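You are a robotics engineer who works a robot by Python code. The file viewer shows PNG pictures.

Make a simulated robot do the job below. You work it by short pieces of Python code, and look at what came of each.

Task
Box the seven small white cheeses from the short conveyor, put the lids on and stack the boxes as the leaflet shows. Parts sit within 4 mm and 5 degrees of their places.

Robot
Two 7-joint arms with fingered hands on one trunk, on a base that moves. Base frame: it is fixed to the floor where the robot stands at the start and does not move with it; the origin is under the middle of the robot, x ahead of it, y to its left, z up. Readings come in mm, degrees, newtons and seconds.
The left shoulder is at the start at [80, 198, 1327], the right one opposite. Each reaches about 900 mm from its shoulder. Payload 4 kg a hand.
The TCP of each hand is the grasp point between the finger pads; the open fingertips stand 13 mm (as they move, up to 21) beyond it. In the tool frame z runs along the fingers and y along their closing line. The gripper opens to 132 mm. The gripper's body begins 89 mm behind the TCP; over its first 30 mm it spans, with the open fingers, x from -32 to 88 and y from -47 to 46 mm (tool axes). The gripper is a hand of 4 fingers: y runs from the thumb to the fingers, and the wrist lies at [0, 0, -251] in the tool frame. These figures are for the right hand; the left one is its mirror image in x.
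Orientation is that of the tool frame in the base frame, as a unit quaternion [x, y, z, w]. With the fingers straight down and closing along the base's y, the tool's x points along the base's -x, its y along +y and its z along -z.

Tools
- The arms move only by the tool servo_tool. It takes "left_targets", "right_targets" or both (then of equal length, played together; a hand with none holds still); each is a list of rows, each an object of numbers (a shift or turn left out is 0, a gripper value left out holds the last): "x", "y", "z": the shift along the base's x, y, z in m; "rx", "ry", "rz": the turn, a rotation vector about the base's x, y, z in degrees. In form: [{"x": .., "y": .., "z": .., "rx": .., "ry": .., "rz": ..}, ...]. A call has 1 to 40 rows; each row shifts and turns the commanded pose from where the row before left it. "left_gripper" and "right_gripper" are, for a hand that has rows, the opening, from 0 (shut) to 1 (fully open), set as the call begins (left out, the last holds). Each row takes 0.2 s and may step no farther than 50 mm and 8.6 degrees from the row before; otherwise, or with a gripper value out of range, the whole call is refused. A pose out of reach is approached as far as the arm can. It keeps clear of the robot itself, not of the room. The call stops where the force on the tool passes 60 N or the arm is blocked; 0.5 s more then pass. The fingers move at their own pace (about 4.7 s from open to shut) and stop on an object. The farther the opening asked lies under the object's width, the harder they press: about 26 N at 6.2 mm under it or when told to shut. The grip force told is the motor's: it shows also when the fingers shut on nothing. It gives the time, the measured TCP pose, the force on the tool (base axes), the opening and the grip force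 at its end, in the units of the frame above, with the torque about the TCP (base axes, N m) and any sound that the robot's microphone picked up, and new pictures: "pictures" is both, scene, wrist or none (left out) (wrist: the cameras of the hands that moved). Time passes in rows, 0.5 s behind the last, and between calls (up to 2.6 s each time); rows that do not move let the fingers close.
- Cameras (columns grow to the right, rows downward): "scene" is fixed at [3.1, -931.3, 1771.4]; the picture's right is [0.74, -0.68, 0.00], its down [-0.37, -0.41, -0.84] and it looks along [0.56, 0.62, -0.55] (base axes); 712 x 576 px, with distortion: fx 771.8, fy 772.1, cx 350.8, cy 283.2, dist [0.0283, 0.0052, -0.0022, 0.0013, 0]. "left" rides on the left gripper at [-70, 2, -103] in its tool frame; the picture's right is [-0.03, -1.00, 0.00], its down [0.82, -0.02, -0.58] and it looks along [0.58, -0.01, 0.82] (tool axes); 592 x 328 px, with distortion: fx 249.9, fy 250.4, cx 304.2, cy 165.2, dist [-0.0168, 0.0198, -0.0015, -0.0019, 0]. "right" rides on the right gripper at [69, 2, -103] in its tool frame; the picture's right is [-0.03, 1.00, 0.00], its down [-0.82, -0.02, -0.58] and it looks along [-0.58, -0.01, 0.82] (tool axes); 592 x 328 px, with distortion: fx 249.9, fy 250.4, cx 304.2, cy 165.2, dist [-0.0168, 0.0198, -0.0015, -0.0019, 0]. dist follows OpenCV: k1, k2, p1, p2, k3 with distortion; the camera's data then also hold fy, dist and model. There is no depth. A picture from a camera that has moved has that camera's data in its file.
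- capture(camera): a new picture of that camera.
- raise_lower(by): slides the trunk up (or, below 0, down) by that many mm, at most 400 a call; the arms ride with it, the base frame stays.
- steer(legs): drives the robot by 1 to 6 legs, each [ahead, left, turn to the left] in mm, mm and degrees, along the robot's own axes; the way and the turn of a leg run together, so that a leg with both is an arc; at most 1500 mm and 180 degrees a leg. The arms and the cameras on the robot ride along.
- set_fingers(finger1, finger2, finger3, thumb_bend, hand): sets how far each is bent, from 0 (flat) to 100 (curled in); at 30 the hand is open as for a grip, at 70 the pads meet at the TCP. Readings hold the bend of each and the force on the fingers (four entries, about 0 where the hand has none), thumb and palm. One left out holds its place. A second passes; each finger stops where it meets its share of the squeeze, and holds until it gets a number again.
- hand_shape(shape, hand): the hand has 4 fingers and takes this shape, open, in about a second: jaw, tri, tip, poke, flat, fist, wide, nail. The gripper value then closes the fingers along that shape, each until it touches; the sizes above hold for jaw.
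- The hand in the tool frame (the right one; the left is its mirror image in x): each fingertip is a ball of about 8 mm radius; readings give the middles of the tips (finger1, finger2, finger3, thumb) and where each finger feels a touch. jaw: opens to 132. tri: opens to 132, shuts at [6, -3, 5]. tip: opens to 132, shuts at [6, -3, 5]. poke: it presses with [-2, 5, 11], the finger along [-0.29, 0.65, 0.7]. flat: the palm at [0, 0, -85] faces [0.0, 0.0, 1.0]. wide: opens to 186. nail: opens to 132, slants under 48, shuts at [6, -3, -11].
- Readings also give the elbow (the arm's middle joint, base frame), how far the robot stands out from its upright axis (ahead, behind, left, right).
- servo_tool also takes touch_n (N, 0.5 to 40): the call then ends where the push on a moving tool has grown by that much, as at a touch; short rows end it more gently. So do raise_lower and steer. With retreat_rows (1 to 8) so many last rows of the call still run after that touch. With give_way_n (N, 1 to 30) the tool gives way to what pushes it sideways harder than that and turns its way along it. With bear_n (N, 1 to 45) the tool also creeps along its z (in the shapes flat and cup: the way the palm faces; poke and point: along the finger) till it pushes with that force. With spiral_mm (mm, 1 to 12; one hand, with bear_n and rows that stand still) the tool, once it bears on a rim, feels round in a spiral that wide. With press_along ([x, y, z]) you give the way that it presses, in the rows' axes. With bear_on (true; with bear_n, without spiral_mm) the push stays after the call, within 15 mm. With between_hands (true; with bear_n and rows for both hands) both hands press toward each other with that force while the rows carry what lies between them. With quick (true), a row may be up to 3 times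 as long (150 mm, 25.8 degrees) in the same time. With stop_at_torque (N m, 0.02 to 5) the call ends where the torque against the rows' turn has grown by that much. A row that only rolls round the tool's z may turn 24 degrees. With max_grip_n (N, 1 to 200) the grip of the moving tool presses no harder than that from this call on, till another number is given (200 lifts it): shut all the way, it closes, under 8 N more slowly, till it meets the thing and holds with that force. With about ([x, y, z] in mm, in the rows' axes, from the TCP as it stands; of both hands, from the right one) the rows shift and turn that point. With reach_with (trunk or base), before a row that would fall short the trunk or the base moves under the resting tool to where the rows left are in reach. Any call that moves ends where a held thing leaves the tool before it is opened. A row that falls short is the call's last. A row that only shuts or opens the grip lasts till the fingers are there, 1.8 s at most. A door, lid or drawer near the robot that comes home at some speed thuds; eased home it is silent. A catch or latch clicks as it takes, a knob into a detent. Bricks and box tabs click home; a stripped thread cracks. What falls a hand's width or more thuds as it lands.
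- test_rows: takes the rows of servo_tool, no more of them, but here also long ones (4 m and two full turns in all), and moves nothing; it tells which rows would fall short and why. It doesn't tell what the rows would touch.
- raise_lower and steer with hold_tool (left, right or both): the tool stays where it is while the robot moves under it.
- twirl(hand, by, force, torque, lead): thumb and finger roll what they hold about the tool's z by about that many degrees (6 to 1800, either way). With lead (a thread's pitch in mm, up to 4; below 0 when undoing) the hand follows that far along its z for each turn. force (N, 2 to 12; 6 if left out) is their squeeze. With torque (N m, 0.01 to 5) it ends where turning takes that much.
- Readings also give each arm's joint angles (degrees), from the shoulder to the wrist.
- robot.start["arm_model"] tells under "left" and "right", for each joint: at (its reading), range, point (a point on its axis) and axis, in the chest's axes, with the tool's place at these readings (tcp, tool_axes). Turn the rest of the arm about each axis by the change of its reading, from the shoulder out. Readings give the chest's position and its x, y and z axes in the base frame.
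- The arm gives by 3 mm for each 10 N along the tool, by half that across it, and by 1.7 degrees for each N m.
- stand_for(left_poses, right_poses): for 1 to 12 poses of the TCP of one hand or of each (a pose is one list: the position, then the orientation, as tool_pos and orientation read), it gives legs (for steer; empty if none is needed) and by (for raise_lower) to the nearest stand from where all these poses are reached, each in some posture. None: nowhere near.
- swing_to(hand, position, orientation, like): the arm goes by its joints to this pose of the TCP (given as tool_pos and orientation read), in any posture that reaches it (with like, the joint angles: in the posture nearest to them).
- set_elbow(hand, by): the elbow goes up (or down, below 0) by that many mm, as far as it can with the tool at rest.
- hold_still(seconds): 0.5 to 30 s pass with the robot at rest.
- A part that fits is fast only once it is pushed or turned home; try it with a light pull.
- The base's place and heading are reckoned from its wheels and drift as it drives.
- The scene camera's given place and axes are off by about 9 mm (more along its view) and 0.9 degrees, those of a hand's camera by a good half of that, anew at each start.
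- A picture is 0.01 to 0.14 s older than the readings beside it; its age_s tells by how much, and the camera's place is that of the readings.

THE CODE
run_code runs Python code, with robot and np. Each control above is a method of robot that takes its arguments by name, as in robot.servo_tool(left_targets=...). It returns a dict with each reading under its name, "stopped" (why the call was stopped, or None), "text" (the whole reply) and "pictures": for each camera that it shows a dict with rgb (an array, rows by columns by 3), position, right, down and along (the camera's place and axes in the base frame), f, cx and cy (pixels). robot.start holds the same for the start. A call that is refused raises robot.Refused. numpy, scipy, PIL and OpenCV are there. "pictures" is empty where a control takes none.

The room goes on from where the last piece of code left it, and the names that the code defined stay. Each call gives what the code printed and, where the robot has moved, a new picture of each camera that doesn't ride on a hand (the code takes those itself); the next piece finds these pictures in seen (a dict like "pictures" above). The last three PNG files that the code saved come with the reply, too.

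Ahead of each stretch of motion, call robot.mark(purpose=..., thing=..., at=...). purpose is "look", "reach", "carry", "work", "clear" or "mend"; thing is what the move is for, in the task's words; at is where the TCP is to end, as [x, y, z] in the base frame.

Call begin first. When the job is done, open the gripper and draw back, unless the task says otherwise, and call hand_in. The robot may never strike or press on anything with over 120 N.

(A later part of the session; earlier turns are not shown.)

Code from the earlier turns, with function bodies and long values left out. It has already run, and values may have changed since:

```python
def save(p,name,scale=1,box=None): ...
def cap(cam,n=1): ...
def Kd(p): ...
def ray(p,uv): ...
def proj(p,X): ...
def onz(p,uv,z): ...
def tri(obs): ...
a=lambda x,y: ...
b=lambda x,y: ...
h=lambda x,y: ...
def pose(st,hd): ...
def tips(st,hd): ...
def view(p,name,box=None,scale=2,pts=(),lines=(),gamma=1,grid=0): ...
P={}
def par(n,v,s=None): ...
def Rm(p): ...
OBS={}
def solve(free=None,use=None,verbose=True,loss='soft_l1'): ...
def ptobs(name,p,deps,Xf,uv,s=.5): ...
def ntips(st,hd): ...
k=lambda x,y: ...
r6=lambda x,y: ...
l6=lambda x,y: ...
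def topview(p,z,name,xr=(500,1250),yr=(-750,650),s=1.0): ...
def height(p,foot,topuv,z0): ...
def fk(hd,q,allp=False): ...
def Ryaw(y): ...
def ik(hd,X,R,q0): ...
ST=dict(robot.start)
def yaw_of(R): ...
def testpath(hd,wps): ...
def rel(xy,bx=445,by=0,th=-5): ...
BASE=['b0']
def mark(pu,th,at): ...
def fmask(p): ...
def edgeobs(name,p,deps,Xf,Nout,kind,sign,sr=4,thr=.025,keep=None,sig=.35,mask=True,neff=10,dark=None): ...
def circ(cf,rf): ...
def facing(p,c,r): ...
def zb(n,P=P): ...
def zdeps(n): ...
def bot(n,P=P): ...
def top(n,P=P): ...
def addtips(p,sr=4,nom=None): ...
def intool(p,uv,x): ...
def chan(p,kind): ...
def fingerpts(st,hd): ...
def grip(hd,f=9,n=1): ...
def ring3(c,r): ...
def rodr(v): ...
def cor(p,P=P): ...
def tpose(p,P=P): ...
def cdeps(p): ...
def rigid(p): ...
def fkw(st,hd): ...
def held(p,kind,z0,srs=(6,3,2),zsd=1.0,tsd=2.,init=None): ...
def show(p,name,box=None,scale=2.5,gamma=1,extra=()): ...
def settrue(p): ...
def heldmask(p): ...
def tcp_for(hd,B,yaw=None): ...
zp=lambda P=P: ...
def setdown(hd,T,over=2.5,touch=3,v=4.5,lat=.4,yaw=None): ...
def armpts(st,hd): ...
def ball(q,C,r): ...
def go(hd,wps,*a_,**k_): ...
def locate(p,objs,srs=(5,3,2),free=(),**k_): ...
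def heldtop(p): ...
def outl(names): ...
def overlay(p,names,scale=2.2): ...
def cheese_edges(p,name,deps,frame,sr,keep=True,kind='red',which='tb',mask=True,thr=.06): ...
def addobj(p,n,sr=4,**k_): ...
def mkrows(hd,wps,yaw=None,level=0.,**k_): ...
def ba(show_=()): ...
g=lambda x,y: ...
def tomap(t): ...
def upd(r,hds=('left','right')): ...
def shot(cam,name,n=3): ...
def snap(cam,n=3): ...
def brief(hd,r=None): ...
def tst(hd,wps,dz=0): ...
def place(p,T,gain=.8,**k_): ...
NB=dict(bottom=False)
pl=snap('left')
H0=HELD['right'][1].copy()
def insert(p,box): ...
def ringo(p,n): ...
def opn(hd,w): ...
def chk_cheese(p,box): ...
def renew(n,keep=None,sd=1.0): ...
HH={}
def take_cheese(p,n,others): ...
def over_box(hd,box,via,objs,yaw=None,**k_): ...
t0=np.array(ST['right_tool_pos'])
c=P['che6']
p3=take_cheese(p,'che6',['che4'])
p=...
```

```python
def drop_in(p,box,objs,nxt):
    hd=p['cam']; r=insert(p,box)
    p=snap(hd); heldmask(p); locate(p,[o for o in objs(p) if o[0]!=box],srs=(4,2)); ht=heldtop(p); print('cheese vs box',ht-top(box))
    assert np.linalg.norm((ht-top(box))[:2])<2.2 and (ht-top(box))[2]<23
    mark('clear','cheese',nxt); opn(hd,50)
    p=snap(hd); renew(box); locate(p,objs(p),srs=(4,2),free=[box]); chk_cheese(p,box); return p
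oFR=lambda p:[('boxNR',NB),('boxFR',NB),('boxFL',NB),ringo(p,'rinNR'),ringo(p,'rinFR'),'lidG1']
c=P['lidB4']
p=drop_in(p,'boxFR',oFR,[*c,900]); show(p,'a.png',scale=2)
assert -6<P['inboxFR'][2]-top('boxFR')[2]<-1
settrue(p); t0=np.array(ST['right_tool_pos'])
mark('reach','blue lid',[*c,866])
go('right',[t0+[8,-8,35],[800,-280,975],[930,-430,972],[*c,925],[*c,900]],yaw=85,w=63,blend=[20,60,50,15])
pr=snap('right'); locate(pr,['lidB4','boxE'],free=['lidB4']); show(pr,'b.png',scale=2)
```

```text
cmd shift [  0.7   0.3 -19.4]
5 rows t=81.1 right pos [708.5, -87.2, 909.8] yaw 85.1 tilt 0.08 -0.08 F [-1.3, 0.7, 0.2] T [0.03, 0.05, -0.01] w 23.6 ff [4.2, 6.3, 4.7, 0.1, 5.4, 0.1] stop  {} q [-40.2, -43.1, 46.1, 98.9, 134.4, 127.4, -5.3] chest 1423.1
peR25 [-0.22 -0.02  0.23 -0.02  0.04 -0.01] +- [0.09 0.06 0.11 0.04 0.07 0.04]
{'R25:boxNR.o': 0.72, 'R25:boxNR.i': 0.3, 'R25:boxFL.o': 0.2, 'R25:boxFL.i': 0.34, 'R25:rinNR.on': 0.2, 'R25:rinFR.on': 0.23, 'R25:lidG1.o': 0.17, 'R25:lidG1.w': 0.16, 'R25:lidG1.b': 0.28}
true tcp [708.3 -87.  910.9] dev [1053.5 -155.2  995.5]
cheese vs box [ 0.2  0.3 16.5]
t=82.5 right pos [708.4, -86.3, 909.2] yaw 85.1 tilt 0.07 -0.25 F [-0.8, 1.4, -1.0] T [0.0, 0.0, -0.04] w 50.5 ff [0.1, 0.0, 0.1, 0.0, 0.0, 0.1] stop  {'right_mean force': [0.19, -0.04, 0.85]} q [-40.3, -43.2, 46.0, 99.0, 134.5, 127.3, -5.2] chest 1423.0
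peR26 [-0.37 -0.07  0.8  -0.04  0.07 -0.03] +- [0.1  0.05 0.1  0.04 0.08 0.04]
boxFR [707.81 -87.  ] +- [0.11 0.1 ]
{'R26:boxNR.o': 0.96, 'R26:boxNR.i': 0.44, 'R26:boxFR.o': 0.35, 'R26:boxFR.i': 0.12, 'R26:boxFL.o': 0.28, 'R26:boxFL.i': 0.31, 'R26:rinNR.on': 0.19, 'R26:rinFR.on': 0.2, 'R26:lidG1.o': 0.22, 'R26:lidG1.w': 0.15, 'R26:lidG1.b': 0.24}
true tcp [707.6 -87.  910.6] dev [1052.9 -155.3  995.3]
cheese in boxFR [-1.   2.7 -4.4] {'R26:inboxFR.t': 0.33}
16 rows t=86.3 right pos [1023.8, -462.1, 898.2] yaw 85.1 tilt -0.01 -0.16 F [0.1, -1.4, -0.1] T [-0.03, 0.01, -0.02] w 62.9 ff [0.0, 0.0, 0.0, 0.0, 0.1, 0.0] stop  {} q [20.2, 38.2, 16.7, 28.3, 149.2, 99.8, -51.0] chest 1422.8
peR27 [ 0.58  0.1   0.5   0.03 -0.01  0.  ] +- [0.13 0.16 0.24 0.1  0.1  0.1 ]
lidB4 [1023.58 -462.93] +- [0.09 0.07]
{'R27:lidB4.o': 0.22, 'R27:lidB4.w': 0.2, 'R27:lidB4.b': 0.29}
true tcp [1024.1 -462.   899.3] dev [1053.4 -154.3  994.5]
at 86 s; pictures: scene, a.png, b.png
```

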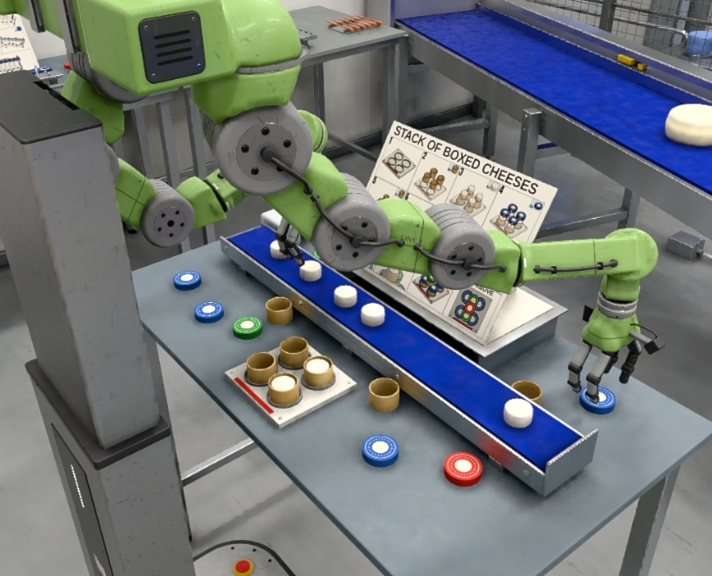

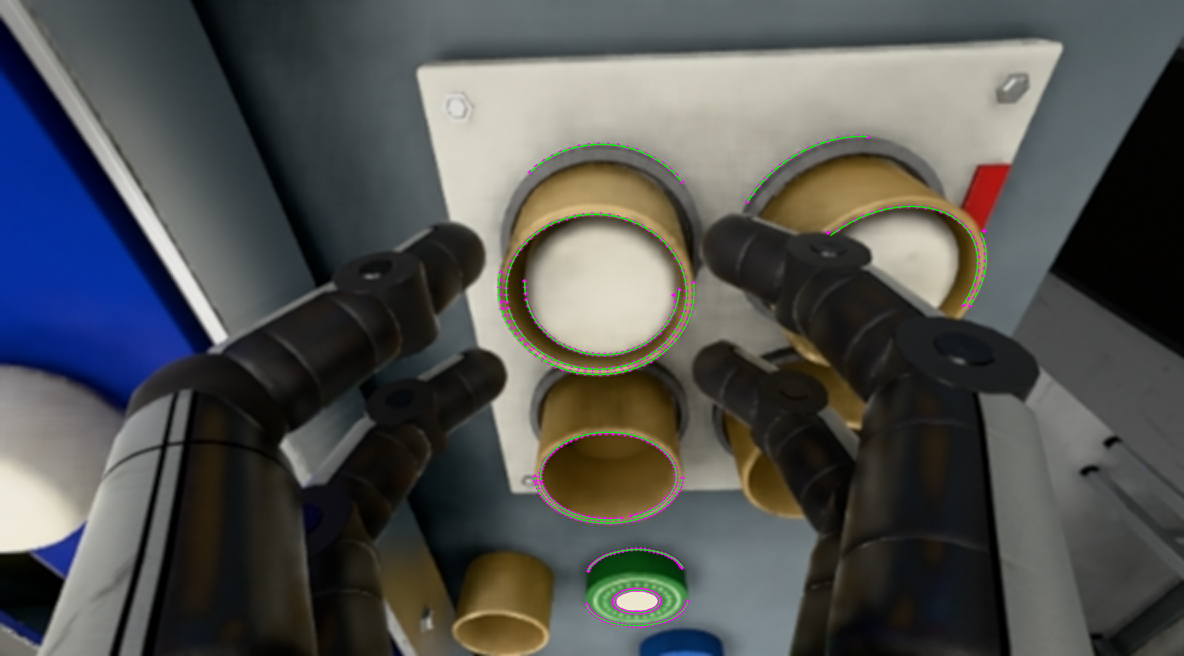

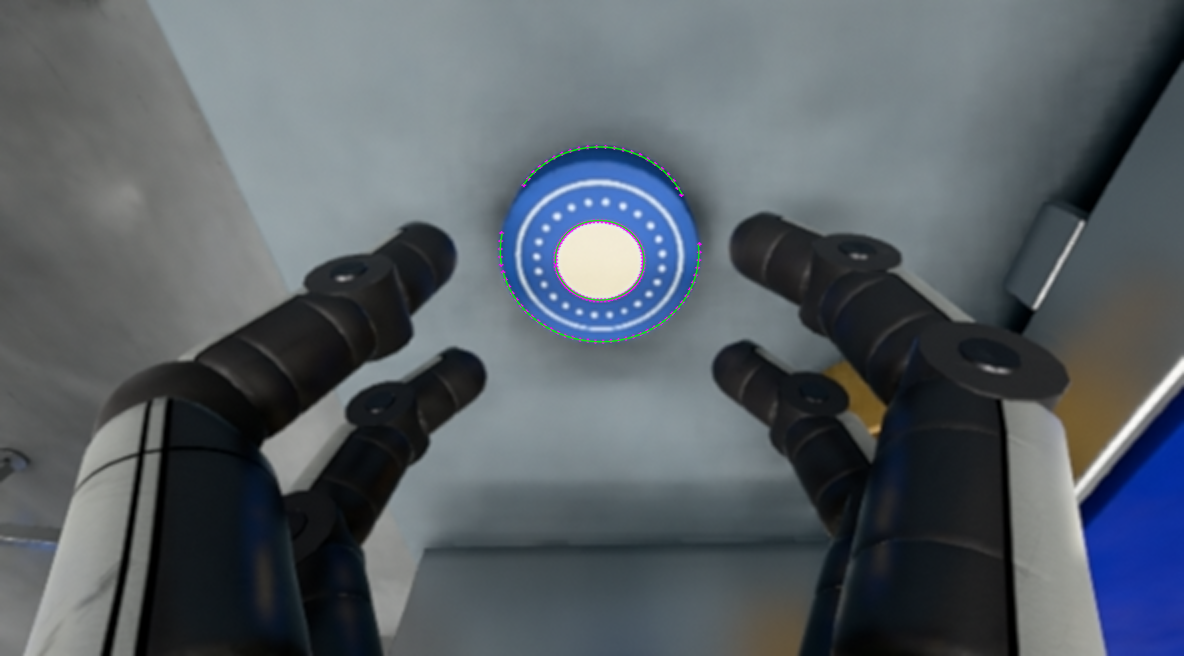

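```python
def insert(p,box):
    hd=p['cam']; T=tcp_for(hd,top(box)); T[2]=top(box)[2]+15.2; settrue(p); t=np.array(ST[hd+'_tool_pos']); T[:2]=t[:2]+.85*(T[:2]-t[:2]); print('cmd shift',T-t)
    return go(hd,[[*T[:2],t[2]-6],T],v=5,v0=5,v1=3,acc=2,blend=2,kw=dict(touch_n=3))
p=snap('left'); p3=take_cheese(p,'che2',['che1'])
oNL=lambda p:[('boxNR',NB),('boxFR',NB),('boxFL',NB),('boxNL',NB),ringo(p,'rinNL'),ringo(p,'rinFL'),'lidG1','lidB2']
p=over_box('left','boxNL',[],oNL,yaw=-95)
save(np.vstack([show(p3,None,scale=2),show(p,None,scale=2)]),'a.png')
```

```text
peL16 [-0.52 -1.26  1.62 -0.14  0.02  0.06] +- [0.21 0.32 0.26 0.11 0.1  0.09]
che2 [876.91 129.  ] +- [0.2  0.24]
{'L16:che2.t': 0.32, 'L16:che2.b': 0.25, 'L16:che1.t': 0.14, 'L16:che1.b': 0.21}
true tcp [876.7 129.5 972.6] dev [1067.2  163.1 1094.1]
3 rows t=88.0 left pos [877.7, 129.5, 935.1] yaw -95.1 tilt 0.08 -0.08 F [0.7, 0.0, -0.6] T [0.0, 0.0, -0.01] w 51.7 ff [0.0, 0.0, 0.0, 0.1, 0.0, 0.1] stop  {} q [-1.8, -28.6, 54.4, 79.7, 49.2, -133.0, 50.9] chest 1422.8
peL17 [-0.83 -0.33  1.44 -0.24  0.02  0.03] +- [0.06 0.09 0.18 0.08 0.1  0.05]
{'L17:che2.t': 0.26, 'L17:che2.b': 0.22, 'L17:che1.t': 0.16, 'L17:che1.b': 0.33}
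true tcp [877.7 129.9 935.5] dev [1068.   164.  1093.6]
t=89.9 left pos [877.4, 129.4, 935.0] yaw -95.1 tilt 0.08 -0.08 F [-1.4, -0.5, 0.4] T [-0.02, 0.01, 0.01] w 26.3 ff [3.9, 2.7, 2.8, 0.0, 3.7, 0.0] stop  {'left_mean force': [0.01, -0.12, 0.26]} q [-1.9, -28.6, 54.4, 79.7, 49.2, -133.0, 50.9] chest 1422.8
held [-0.61 -0.5  -3.02  0.06  0.1 ] {'L18:h.t': 0.3, 'L18:h.b': 0.29}
11 rows t=92.6 left pos [640.7, -9.0, 930.2] yaw -95.1 tilt 0.16 -0.01 F [0.4, -0.1, -1.1] T [0.0, 0.0, 0.02] w 26.4 ff [4.3, 3.1, 3.4, 0.0, 4.2, 0.1] stop  {} q [-58.4, -56.9, 55.6, 102.1, 43.8, -125.3, 102.4] chest 1419.5
held [-0.5  -0.46 -3.16  0.1   0.03] {'L19:h.t': 0.78, 'L19:h.b': 0.24}
peL19 [-0.24  0.7   1.51 -0.06  0.03  0.03] +- [0.08 0.03 0.14 0.03 0.08 0.02]
{'L19:boxNR.o': 0.42, 'L19:boxNR.i': 0.66, 'L19:boxFR.o': 0.47, 'L19:boxFR.i': 0.62, 'L19:boxFL.o': 0.6, 'L19:boxFL.i': 0.33, 'L19:boxNL.i': 0.26, 'L19:rinNL.on': 0.41, 'L19:rinFL.on': 0.33, 'L19:lidG1.o': 0.29, 'L19:lidG1.w': 0.18, 'L19:lidG1.b': 0.21, 'L19:lidB2.o': 0.19, 'L19:lidB2.w': 0.14, 'L19:lidB2.b': 0.14}
true tcp [640.5  -7.5 930.5] dev [1067.9  163.2 1094. ]
target [640.6  -6.9 920.9]
at 93 s; pictures: scene, a.png
```

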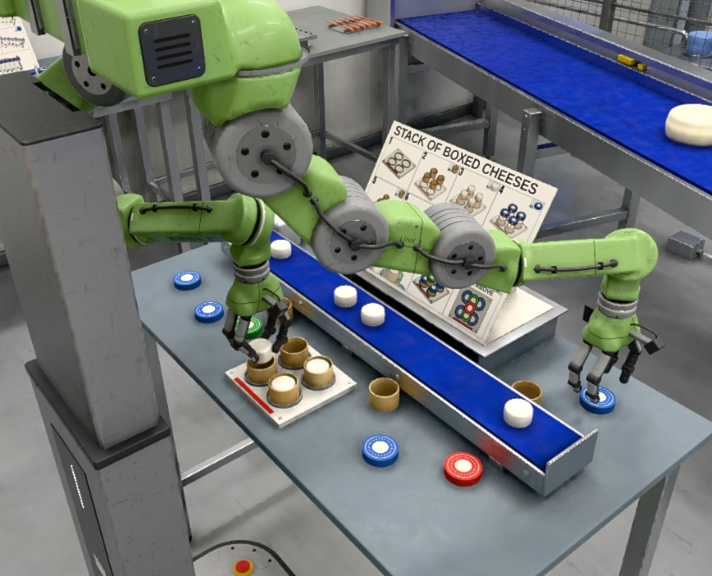

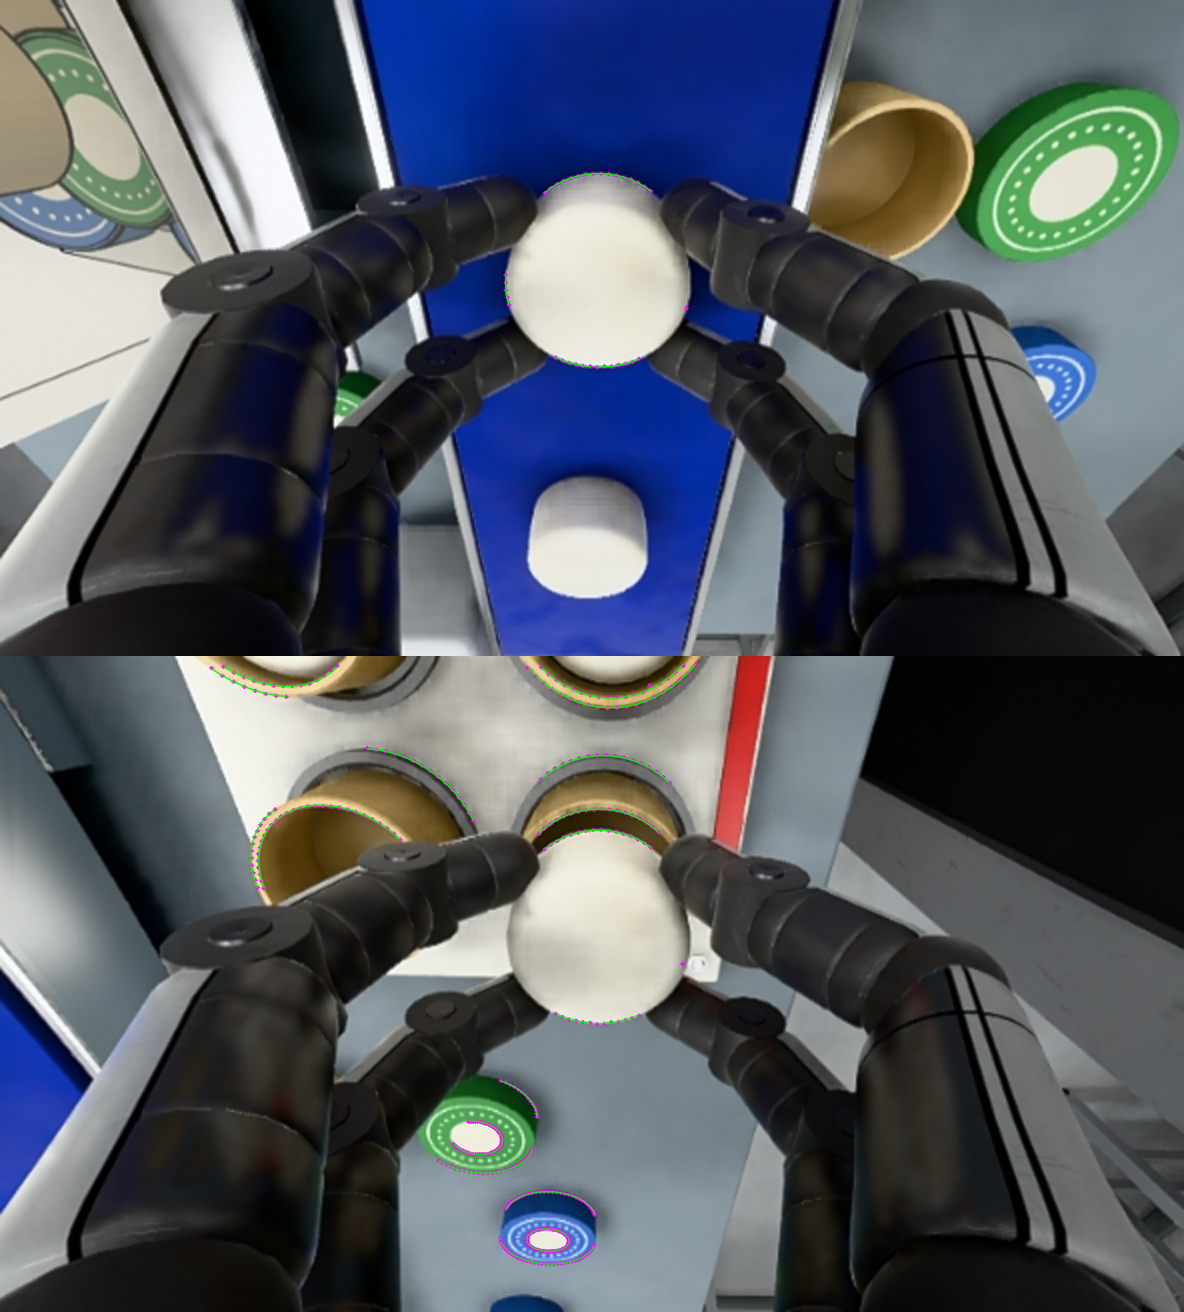

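```python
c=P['che3']
p=drop_in(p,'boxNL',oNL,[*c,970]); A1=show(p,None,scale=2)
assert -6<P['inboxNL'][2]-top('boxNL')[2]<-1
settrue(p); t0=np.array(ST['left_tool_pos'])
mark('reach','cheese',[*c,936])
go('left',[t0+[8,0,35],[780,3,972],[*c,970]],yaw=-95,blend=[20,60])
p=snap('left'); p3=take_cheese(p,'che3',['che1'])
oFL=lambda p:[('boxNR',NB),('boxFR',NB),('boxFL',NB),('boxNL',NB),ringo(p,'rinNL'),ringo(p,'rinFL'),'lidG1','lidB2','boxB']
p=over_box('left','boxFL',[],oFL,yaw=-95)
save(np.vstack([A1,show(p,None,scale=2)]),'a.png')
```

```text
cmd shift [  0.1   0.5 -18.6]
4 rows t=93.8 left pos [641.0, -5.9, 911.7] yaw -95.1 tilt 0.08 -0.08 F [-0.3, 0.3, 0.1] T [0.02, -0.02, 0.01] w 25.5 ff [4.0, 2.7, 3.3, 0.0, 3.9, 0.0] stop  {} q [-57.9, -55.3, 52.6, 100.9, 41.4, -121.2, 99.5] chest 1419.5
peL20 [-1.02 -0.32  0.66 -0.12  0.04  0.05] +- [0.07 0.03 0.14 0.03 0.08 0.02]
{'L20:boxNR.o': 0.52, 'L20:boxNR.i': 0.88, 'L20:boxFR.o': 0.41, 'L20:boxFR.i': 0.85, 'L20:boxFL.o': 0.72, 'L20:boxFL.i': 0.43, 'L20:rinNL.on': 0.36, 'L20:rinFL.on': 0.35, 'L20:lidG1.o': 0.27, 'L20:lidG1.w': 0.17, 'L20:lidG1.b': 0.23, 'L20:lidB2.o': 0.26, 'L20:lidB2.w': 0.17, 'L20:lidB2.b': 0.12}
true tcp [641.   -5.8 911.7] dev [1068.3  164.5 1093.9]
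cheese vs box [ 0.5  1.1 18.3]
t=95.4 left pos [640.8, -5.9, 911.7] yaw -95.1 tilt 0.08 -0.08 F [-1.1, 0.4, 0.3] T [0.0, 0.03, -0.01] w 49.3 ff [0.0, 0.1, 0.0, 0.1, 0.0, 0.0] stop  {'left_mean force': [0.02, 0.06, 0.09]} q [-57.9, -55.3, 52.5, 101.0, 41.4, -121.1, 99.5] chest 1419.5
peL21 [-0.94 -0.32  0.6  -0.11  0.02  0.04] +- [0.07 0.03 0.12 0.03 0.07 0.02]
boxNL [639.74  -7.02] +- [0.08 0.09]
{'L21:boxNR.o': 0.42, 'L21:boxNR.i': 0.72, 'L21:boxFR.o': 0.32, 'L21:boxFR.i': 0.75, 'L21:boxFL.o': 0.7, 'L21:boxFL.i': 0.43, 'L21:boxNL.o': 0.27, 'L21:boxNL.i': 0.3, 'L21:rinNL.on': 0.33, 'L21:rinFL.on': 0.3, 'L21:lidG1.o': 0.22, 'L21:lidG1.w': 0.17, 'L21:lidG1.b': 0.17, 'L21:lidB2.o': 0.25, 'L21:lidB2.w': 0.18, 'L21:lidB2.b': 0.14}
true tcp [640.9  -5.7 911.7] dev [1068.2  164.5 1093.9]
cheese in boxNL [ 0.6  1.5 -3.5] {'L21:inboxNL.t': 0.13}
9 rows t=97.7 left pos [863.5, 7.5, 970.2] yaw -94.5 tilt -0.01 -0.16 F [-0.1, 0.8, -1.2] T [-0.03, -0.02, -0.01] w 48.5 ff [0.1, 0.0, 0.0, 0.1, 0.0, 0.0] stop  {} q [-22.3, -27.5, 63.9, 72.5, 53.7, -139.4, 76.4] chest 1418.4
peL22 [ 0.21  0.84  0.87 -0.24  0.02  0.04] +- [0.19 0.26 0.27 0.07 0.1  0.05]
che3 [863.93   8.68] +- [0.17 0.22]
{'L22:che3.t': 0.19, 'L22:che3.b': 0.18, 'L22:che1.t': 0.23, 'L22:che1.b': 0.47}
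true tcp [863.8   7.9 970.5] dev [1068.   163.4 1094.4]
3 rows t=98.6 left pos [863.0, 8.6, 933.8] yaw -94.6 tilt 0.08 -0.08 F [-0.2, 0.9, -0.9] T [0.0, -0.01, 0.01] w 48.5 ff [0.1, 0.1, 0.0, 0.1, 0.0, 0.0] stop  {} q [-22.2, -25.5, 57.0, 73.0, 48.1, -131.5, 70.7] chest 1418.4
peL23 [ 0.03 -0.09  1.69 -0.49  0.01  0.11] +- [0.07 0.1  0.19 0.06 0.1  0.07]
{'L23:che3.t': 0.26, 'L23:che3.b': 0.23, 'L23:che1.b': 0.56}
true tcp [863.5   9.  934.8] dev [1067.5  163.7 1093.2]
t=100.2 left pos [863.0, 8.6, 933.8] yaw -94.6 tilt 0.08 -0.08 F [0.9, 0.1, -1.1] T [-0.01, -0.02, 0.02] w 23.6 ff [4.1, 2.9, 2.7, 0.0, 4.2, 0.1] stop  {'left_mean force': [-0.23, -0.07, 0.28]} q [-22.2, -25.5, 57.0, 73.1, 48.0, -131.5, 70.7] chest 1418.4
held [ 0.07  0.76 -3.89 -0.21 -0.02] {'L24:h.t': 0.22, 'L24:h.b': 0.23}
8 rows t=102.2 left pos [714.5, -14.1, 930.2] yaw -95.0 tilt 0.40 -0.10 F [0.3, 0.3, -1.0] T [0.03, 0.0, 0.01] w 24.6 ff [4.3, 3.2, 3.4, 0.0, 4.8, 0.0] stop  {} q [-43.5, -50.6, 61.5, 91.1, 44.9, -127.1, 88.6] chest 1415.9
held [ 0.22  0.77 -4.21  0.06  0.1 ] {'L25:h.t': 0.78, 'L25:h.b': 0.25}
peL25 [-0.73  0.44  0.47 -0.07 -0.    0.03] +- [0.08 0.03 0.1  0.03 0.05 0.02]
{'L25:boxNR.o': 1.0, 'L25:boxNR.i': 0.47, 'L25:boxFR.o': 0.79, 'L25:boxFR.i': 0.59, 'L25:boxFL.i': 0.55, 'L25:boxNL.o': 0.84, 'L25:boxNL.i': 0.39, 'L25:rinNL.on': 0.4, 'L25:rinFL.on': 0.29, 'L25:lidG1.o': 0.21, 'L25:lidG1.w': 0.12, 'L25:lidG1.b': 0.16, 'L25:lidB2.o': 0.29, 'L25:lidB2.w': 0.16, 'L25:lidB2.b': 0.15, 'L25:boxB.o': 0.3, 'L25:boxB.i': 0.34, 'L25:boxB.b': 0.29}
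true tcp [713.7 -13.1 929.9] dev [1068.8  163.2 1093.9]
target [712.5 -12.8 919.8]
at 102 s; pictures: scene, a.png
```

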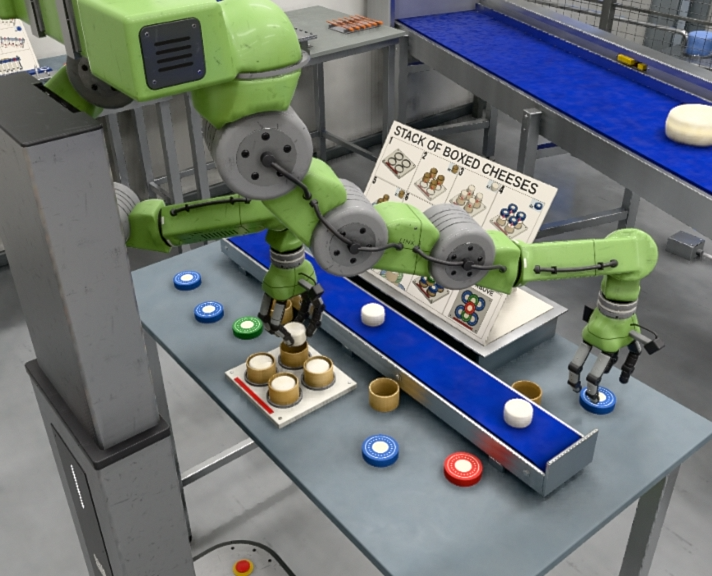

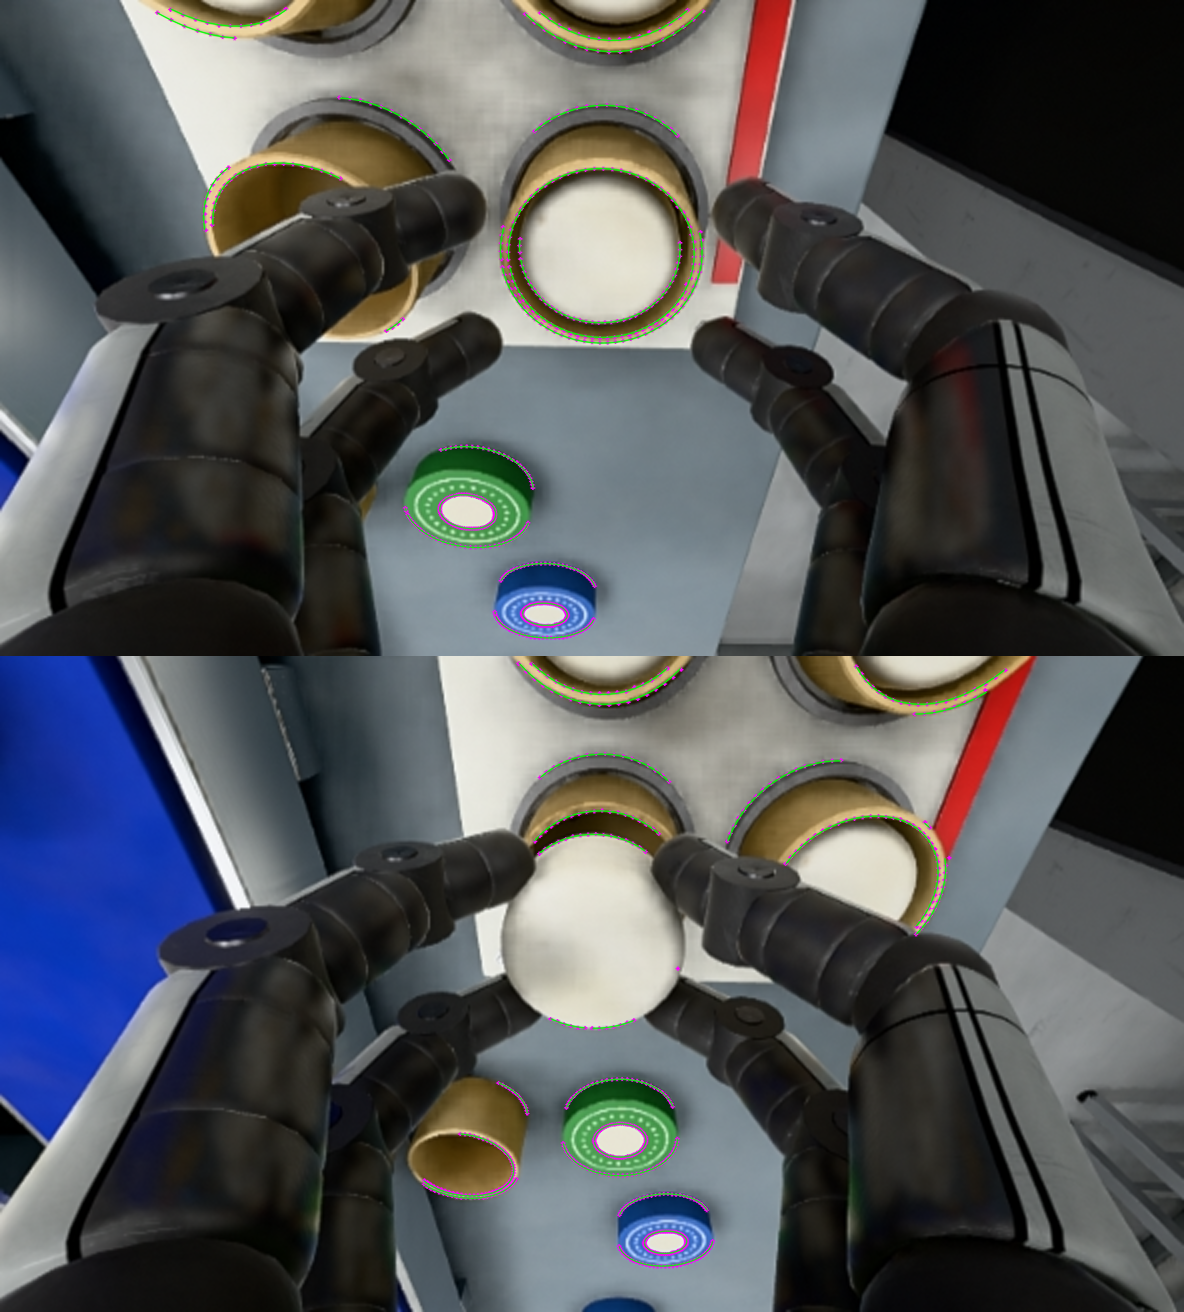

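```python
c=P['lidB2']
p=drop_in(p,'boxFL',oFL,[*c,900]); A1=show(p,None,scale=2)
assert -6<P['inboxFL'][2]-top('boxFL')[2]<-1
settrue(p); t0=np.array(ST['left_tool_pos'])
mark('reach','blue lid',[*c,866])
go('left',[t0+[0,6,24],[715,150,932],[*c,915],[*c,897]],yaw=-95,w=63,blend=[14,50,10],v=36)
pl=snap('left'); locate(pl,['lidB2','lidB1','lidG1'],free=['lidB2'])
save(np.vstack([A1,show(pl,None,scale=2)]),'a.png')
```

```text
cmd shift [ -1.    0.3 -18.1]
4 rows t=103.5 left pos [712.5, -12.7, 912.3] yaw -95.1 tilt 0.24 -0.09 F [-0.1, -0.7, -1.3] T [0.0, -0.02, 0.02] w 24.6 ff [4.3, 3.2, 3.4, 0.0, 4.6, 0.0] stop  {} q [-43.5, -49.3, 58.6, 90.3, 42.6, -123.1, 86.2] chest 1415.9
peL26 [-0.67  0.29  0.67 -0.06  0.03  0.02] +- [0.07 0.03 0.09 0.03 0.05 0.02]
{'L26:boxNR.o': 1.05, 'L26:boxNR.i': 0.52, 'L26:boxFR.o': 0.89, 'L26:boxFR.i': 0.66, 'L26:boxNL.o': 0.57, 'L26:boxNL.i': 0.55, 'L26:rinNL.on': 0.45, 'L26:rinFL.on': 0.27, 'L26:lidG1.o': 0.22, 'L26:lidG1.w': 0.13, 'L26:lidG1.b': 0.14, 'L26:lidB2.o': 0.24, 'L26:lidB2.w': 0.17, 'L26:lidB2.b': 0.17, 'L26:boxB.o': 0.29, 'L26:boxB.i': 0.38, 'L26:boxB.b': 0.26}
true tcp [712.1 -12.3 911.7] dev [1068.3  163.8 1093.8]
cheese vs box [-0.3  0.5 19.3]
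t=104.9 left pos [712.7, -12.8, 912.6] yaw -94.9 tilt 0.24 -0.09 F [-0.4, -0.7, -0.7] T [0.0, -0.01, -0.02] w 48.2 ff [0.0, 0.0, 0.0, 0.1, 0.1, 0.0] stop  {'left_mean force': [-0.04, 0.1, -0.1]} q [-43.5, -49.3, 58.6, 90.4, 42.6, -123.2, 86.3] chest 1415.9
peL27 [-0.58  0.32  0.74 -0.09  0.   -0.06] +- [0.07 0.03 0.09 0.03 0.05 0.02]
boxFL [713.14 -12.51] +- [0.09 0.08]
{'L27:boxNR.o': 1.45, 'L27:boxNR.i': 0.56, 'L27:boxFR.o': 0.87, 'L27:boxFR.i': 0.56, 'L27:boxFL.o': 0.29, 'L27:boxFL.i': 0.24, 'L27:boxNL.o': 0.64, 'L27:boxNL.i': 0.62, 'L27:rinNL.on': 0.49, 'L27:rinFL.on': 0.33, 'L27:lidG1.o': 0.21, 'L27:lidG1.w': 0.14, 'L27:lidG1.b': 0.14, 'L27:lidB2.o': 0.25, 'L27:lidB2.w': 0.19, 'L27:lidB2.b': 0.19, 'L27:boxB.o': 0.3, 'L27:boxB.i': 0.29, 'L27:boxB.b': 0.14}
true tcp [712.3 -12.3 912.1] dev [1068.5  163.7 1094.2]
cheese in boxFL [ 0.5  0.9 -3.7] {'L27:inboxFL.t': 0.16}
Traceback (most recent call last):
  File "code43", line 7, in <module>
    go('left',[t0+[0,6,24],[715,150,932],[*c,915],[*c,897]],yaw=-95,w=63,blend=[14,50,10],v=36)
    ~~^^^^^^^^^^^^^^^^^^^^^^^^^^^^^^^^^^^^^^^^^^^^^^^^^^^^^^^^^^^^^^^^^^^^^^^^^^^^^^^^^^^^^^^^^
  File "code18", line 5, in go
    d=np.array(wps[-1],float)-np.array(ST[hd+'_tool_pos']); r=_go(hd,wps,*a_,**k_); CUM[hd]=CUM[hd]+d; return r
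                                                              ~~~^^^^^^^^^^^^^^^^^
  File "code9", line 42, in go
    if 'every row is in reach' not in t['text']: raise RuntimeError(f'{len(rows)} rows: '+t['text'])
                                                 ^^^^^^^^^^^^^^^^^^^^^^^^^^^^^^^^^^^^^^^^^^^^^^^^^^^
RuntimeError: 10 rows: left hand would fall short: row 7, 8, 9 (row 7: the arm would meet the robot's body; short by 16.0 mm and 0.0 degrees; no clear posture reaches the last pose from here; it does with the base 100.0 mm ahead and 0.0 to the left; it does with the tool turned by [1.0, 15.0, 0.0] degrees about the base axes; with reach_with the robot looks for a place from which the rows are in reach)
left fingertips at the last pose, as now bent (base frame): [[726.0, 218.0, 889.0], [728.0, 254.0, 890.0], [663.0, 260.0, 890.0], [660.0, 223.0, 889.0]]
at 105 s; pictures: scene
```

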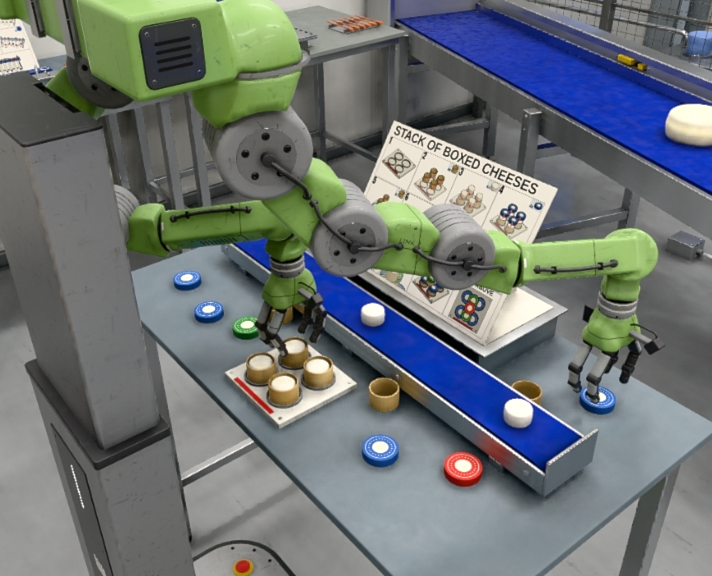

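```python
hv=np.array([np.cos(np.radians(-5.1)),np.sin(np.radians(-5.1))])
for back in (0,50,70,90):
    o=hv*back; print('back',back)
    for hd,n,yw in (('left','lidB2',-95),('left','lidB1',-95),('left','lidG1',-95),('left','lidG1',-185),('left','lidG2',-95),('left','boxB',-185),('right','lidB3',85),('right','lidR',-5),('right','lidR',85),('right','boxE',-5),('right','boxD',-5)):
        c=P[n]+o; pre=[[*(P['rinFL']+o),930,-95]] if hd=='left' else [[900,-370,940,85],[*(P['rinFR']+o),930,85]]
        t=tst(hd,pre+[[*c,925,yw],[*c,865,yw]])
        if 'every' not in t: print('  ',n,yw,t[:140])
print(tst('right',[[*P['lidB4'],865,85]]))
```

```text
back 0
   lidB2 -95 left hand would fall short: row 2, 3 (row 2: the arm would meet the robot's body; short by 68.0 mm and 0.0 degrees; no clear posture reaches
   lidB1 -95 left hand would fall short: row 2, 3 (row 2: the arm would meet the robot's body; short by 202.0 mm and 0.0 degrees; another posture of the 
   lidB3 85 right hand would fall short: row 2, 3, 4 (row 2: the arm would meet the other arm; short by 16.0 mm and 0.0 degrees; no clear posture reache
   lidR -5 right hand would fall short: row 2, 3 (row 2: the arm would meet the other arm; short by 16.0 mm and 0.0 degrees; another posture of the arm
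   lidR 85 right hand would fall short: row 2, 3 (row 2: the arm would meet the other arm; short by 16.0 mm and 0.0 degrees; another posture of the arm
   boxE -5 right hand would fall short: row 2 (row 2: the arm would meet the other arm; short by 16.0 mm and 0.0 degrees; another posture of the arm re
   boxD -5 right hand would fall short: row 2 (row 2: the arm would meet the other arm; short by 16.0 mm and 0.0 degrees; another posture of the arm re
back 50
   lidB3 85 right hand would fall short: row 3 (row 3: the arm would meet the robot's body; short by 30.0 mm and 0.0 degrees; another posture of the arm
   lidR -5 right hand would fall short: row 3 (row 3: the arm would meet the robot's body; short by 136.0 mm and 39.0 degrees; another posture of the a
back 70
back 90
every row is in reach
at 105 s; pictures: scene
```

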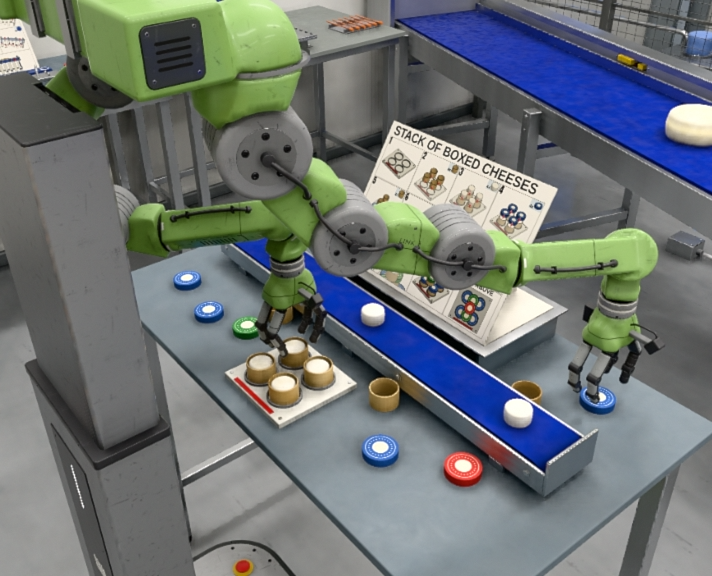

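```python
settrue(p); t0=np.array(ST['left_tool_pos']); c=P['lidB2']+85*hv
mark('reach','blue lid',[*c,948])
go('left',[t0+[0,6,26],[*c,948]],yaw=-95,w=63,blend=14,v=38,level=.5)
def take_lid(p,n,others,yaw=None,f=8,loc=True):
    hd=p['cam']
    if loc: locate(p,[n]+others,free=[n])
    settrue(p); G=np.array([*P[n],P['zt'][0]+14.6]); t0=np.array(ST[hd+'_tool_pos'])
    assert np.linalg.norm(G[:2]-t0[:2])<15
    mark('reach',{'B':'blue','G':'green','R':'red'}[n[3]]+' lid',G); go(hd,[[*G[:2],G[2]+min(22,(t0[2]-G[2])*.6)],G],yaw=yaw,v=20,v1=3,acc=7,blend=8)
    p=snap(hd); locate(p,[n]+others); z0=tpose(p)[0][2]-top(n)[2]; print('z0',z0); assert -2.5<z0<1.8,z0
    grip(hd,f)
    p3=snap(hd); HH[hd]=held(p3,'lid',z0,tsd=1.5).copy(); settrue(p); assert min(np.array(ST[hd+'_finger forces'])[[0,1,2,4]])>1
    return p3
p=snap('right'); p3=take_lid(p,'lidB4',[])
show(p3,'a.png'); print(ST['right_fingertips'],ST['right_touch'])
```

```text
10 rows t=107.4 left pos [753.9, 146.9, 942.7] yaw -94.9 tilt -0.11 -0.73 F [0.5, -0.4, -0.4] T [0.02, -0.01, 0.02] w 62.5 ff [0.1, 0.0, 0.1, 0.1, 0.1, 0.1] stop stopped in row 8 (left hand): the arm was blocked (arm near the robot's body); the commanded pose is now the m {'stops so far': 1} q [-0.7, -56.9, 57.9, 101.6, 46.7, -128.4, 46.8] chest 1422.0
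peR28 [ 0.4   0.66  0.19  0.04 -0.01 -0.  ] +- [0.11 0.15 0.24 0.1  0.1  0.1 ]
lidB4 [1023.58 -462.93] +- [0.05 0.05]
{'R28:lidB4.o': 0.22, 'R28:lidB4.w': 0.19, 'R28:lidB4.b': 0.3}
true tcp [1024.2 -462.1  899.3] dev [1053.5 -154.5  994.6]
4 rows t=109.4 right pos [1024.4, -462.9, 865.6] yaw 85.1 tilt 0.08 -0.08 F [0.4, 0.2, -0.4] T [-0.01, 0.01, 0.04] w 62.9 ff [0.0, 0.0, 0.0, 0.0, 0.0, 0.0] stop  {'stops so far': 1} q [20.2, 44.8, 9.3, 20.7, 153.9, 88.8, -46.4] chest 1422.0
peR29 [-0.15  0.65  0.71  0.08 -0.01 -0.  ] +- [0.06 0.11 0.17 0.12 0.1  0.1 ]
{'R29:lidB4.o': 0.34, 'R29:lidB4.w': 0.3, 'R29:lidB4.b': 0.22}
true tcp [1024.  -461.7  866.6] dev [1053.9 -153.3  995.3]
z0 0.6491533201074162
t=110.8 right pos [1024.4, -462.8, 865.1] yaw 85.1 tilt 0.08 -0.08 F [-0.3, -0.6, -0.3] T [-0.04, 0.02, -0.01] w 44.5 ff [6.7, 6.5, 6.1, 0.0, 7.1, 0.0] stop  {'right_mean force': [0.15, 0.07, -0.09], 'stops so far': 1} q [20.2, 44.9, 9.1, 20.7, 153.9, 88.6, -46.3] chest 1422.0
held [ 1.48 -0.02 -0.49 -0.58  0.29] {'R30:h.w': 0.18, 'R30:h.o': 0.18, 'R30:h.b': 0.16}
[[17.9, 29.6, 5.2], [-17.8, 28.5, 5.5], [-17.8, -29.2, 5.6], [18.8, -30.8, 5.6]] [[15.4, 25.4, 5.2], [-16.2, 25.2, 5.1], [-15.9, -23.6, 5.2], [16.5, -26.7, 4.8]]
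at 111 s; pictures: scene, a.png
```

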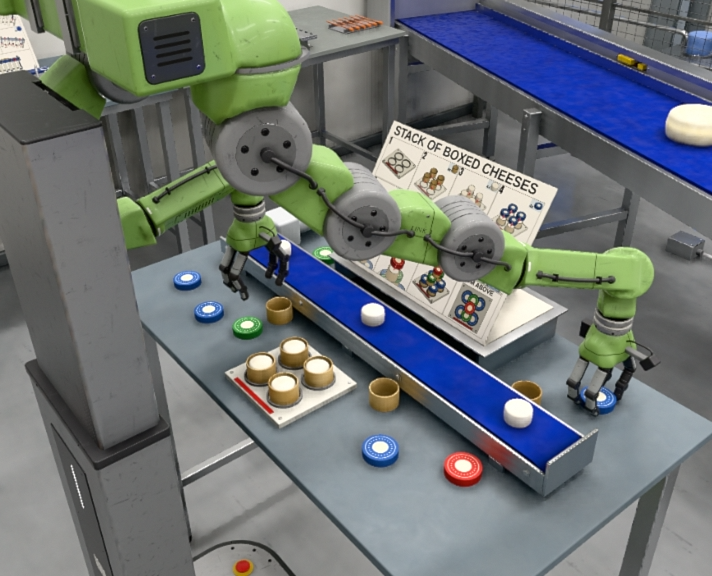

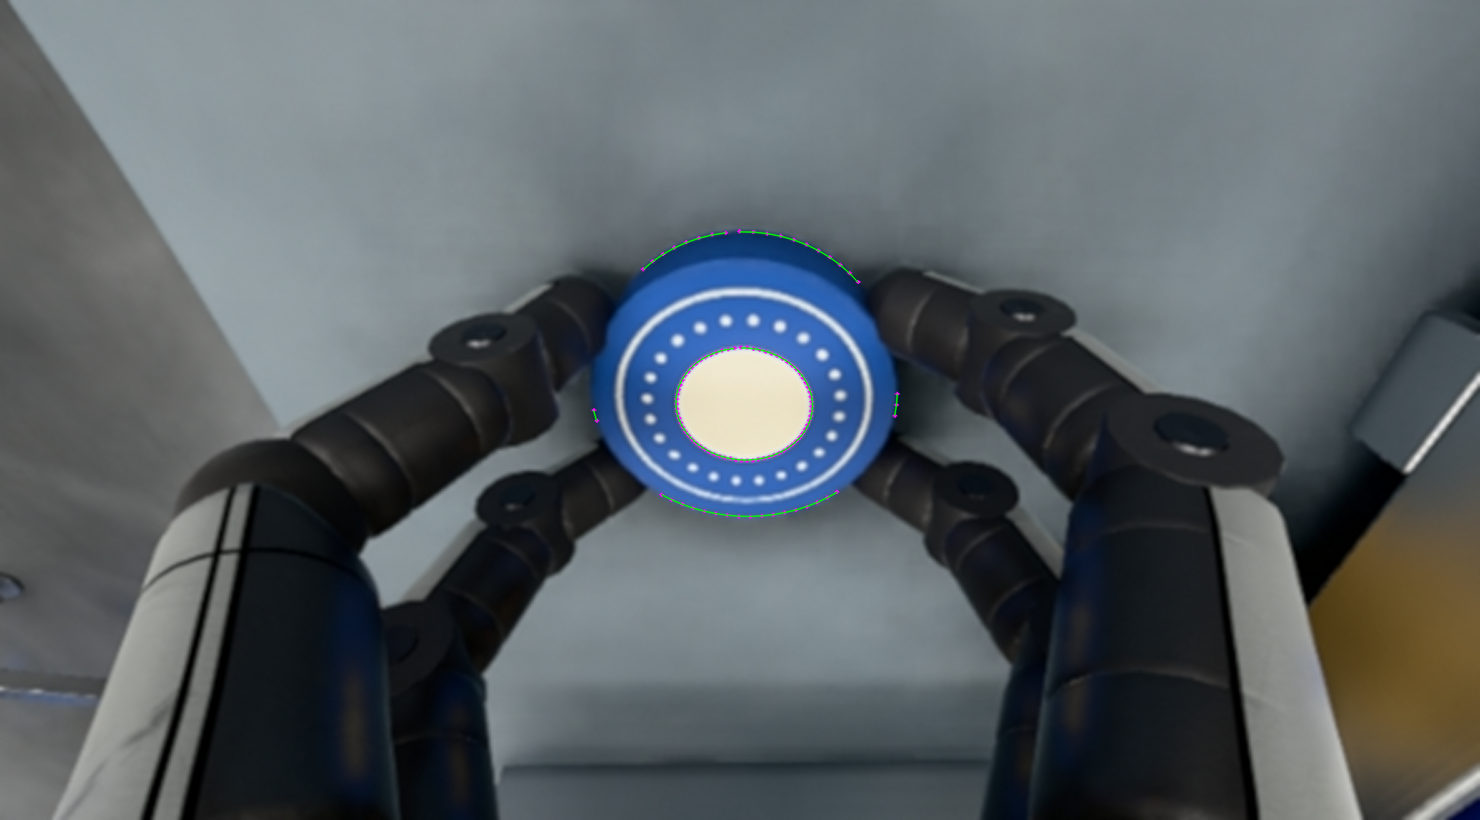

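```python
_go2=go
def go(hd,wps,*a_,**k_):
    r=_go2(hd,wps,*a_,**k_)
    if r['stopped'] and 'as much as was asked' not in r['stopped']: raise RuntimeError(r['stopped'])
    return r
for back in (90,100,110,125):
    o=hv*back; print(back,tst('left',[[900,230,975,-95],[*(P['lidG2']+o),950,-95],[*(P['lidG2']+o),864,-95]]))
for back in (20,35,50,65):
    o=hv*back; print(back,tst('left',[[*(P['lidB2']+o+[30,-60]),935,-95],[*(P['lidB2']+o),925,-95],[*(P['lidB2']+o),864,-95]]))
```

```text
90 every row is in reach
100 every row is in reach
110 left hand would fall short: row 3 (row 3: the arm is stretched; short by 18.0 mm and 0.0 degrees; the last pose is in reach with the trunk moved by -150.0 mm; with reach_
125 left hand would fall short: row 3 (row 3: the arm is stretched; short by 49.0 mm and 0.0 degrees; the last pose is in reach with the trunk moved by -50.0 mm; with reach_w
20 left hand would fall short: row 1, 2, 3 (row 1: the arm would meet the robot's body; short by 5.0 mm and 0.0 degrees; no clear posture reaches the last pose from here; it
35 left hand would fall short: row 3 (row 3: the arm would meet the robot's body; short by 48.0 mm and 0.0 degrees; no clear posture reaches the last pose from here; it does
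50 every row is in reach
65 every row is in reach
at 111 s; pictures: scene
```

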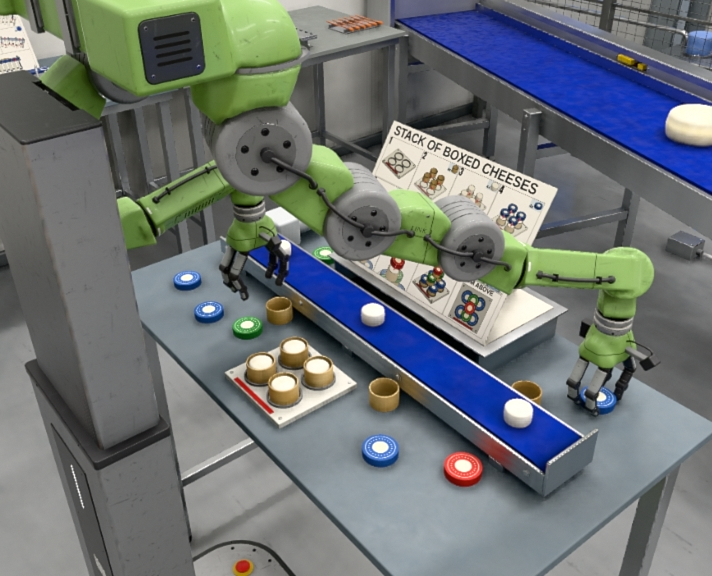

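```python
T=tcp_for('right',top('boxNR'),85)
mark('carry','blue lid',T)
t0=np.array(ST['right_tool_pos'])
go('right',[t0+[0,0,50],[1000,-440,975]],yaw=85,v=32,blend=25)
upd(robot.steer(legs=[[-100,0,0]])); brief('left');brief('right');print(ST['robot x, y, heading'])
par('b2',P['b1'],[6,6,.7,.08,.08,.7]); BASE[0]='b2'
pr=snap('right');pl=snap('left')
rest=['boxB','boxD','boxE','boxNL','boxNR','boxFL','boxFR','lidB1','lidB2','lidB3','lidG1','lidG2','lidR','che1','che4','che7']
save(np.vstack([overlay(pr,rest),overlay(pl,rest)]),'a.png')
```

```text
6 rows t=112.5 right pos [1000.6, -439.2, 973.5] yaw 85.1 tilt 0.15 -0.33 F [0.1, 0.2, 0.8] T [0.0, -0.01, 0.01] w 44.6 ff [6.7, 6.5, 6.1, 0.0, 7.1, 0.0] stop  {'stops so far': 1} q [19.0, 19.1, 45.3, 33.0, 139.1, 119.9, -60.0] chest 1422.0
t=114.2 left pos [651.1, 155.8, 944.3] yaw -94.9 tilt 0.05 -0.73 F [0.4, 0.0, -1.1] T [0.02, -0.02, 0.0] w 62.5 ff [0.0, 0.0, 0.0, 0.0, 0.1, 0.0] stop  {'stops so far': 1} q [-0.7, -56.7, 57.9, 101.3, 46.7, -128.4, 46.9] chest 1423.2
t=114.2 right pos [898.7, -431.3, 975.4] yaw 85.0 tilt 0.24 -0.09 F [0.3, -0.2, 0.5] T [0.03, 0.01, 0.01] w 44.6 ff [6.7, 6.4, 6.2, 0.0, 7.0, 0.0] stop  {'stops so far': 1} q [19.1, 19.4, 45.0, 32.8, 139.2, 119.8, -59.9] chest 1423.2
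[355.1, -10.3, -5.2]
at 114 s; pictures: scene, a.png
```

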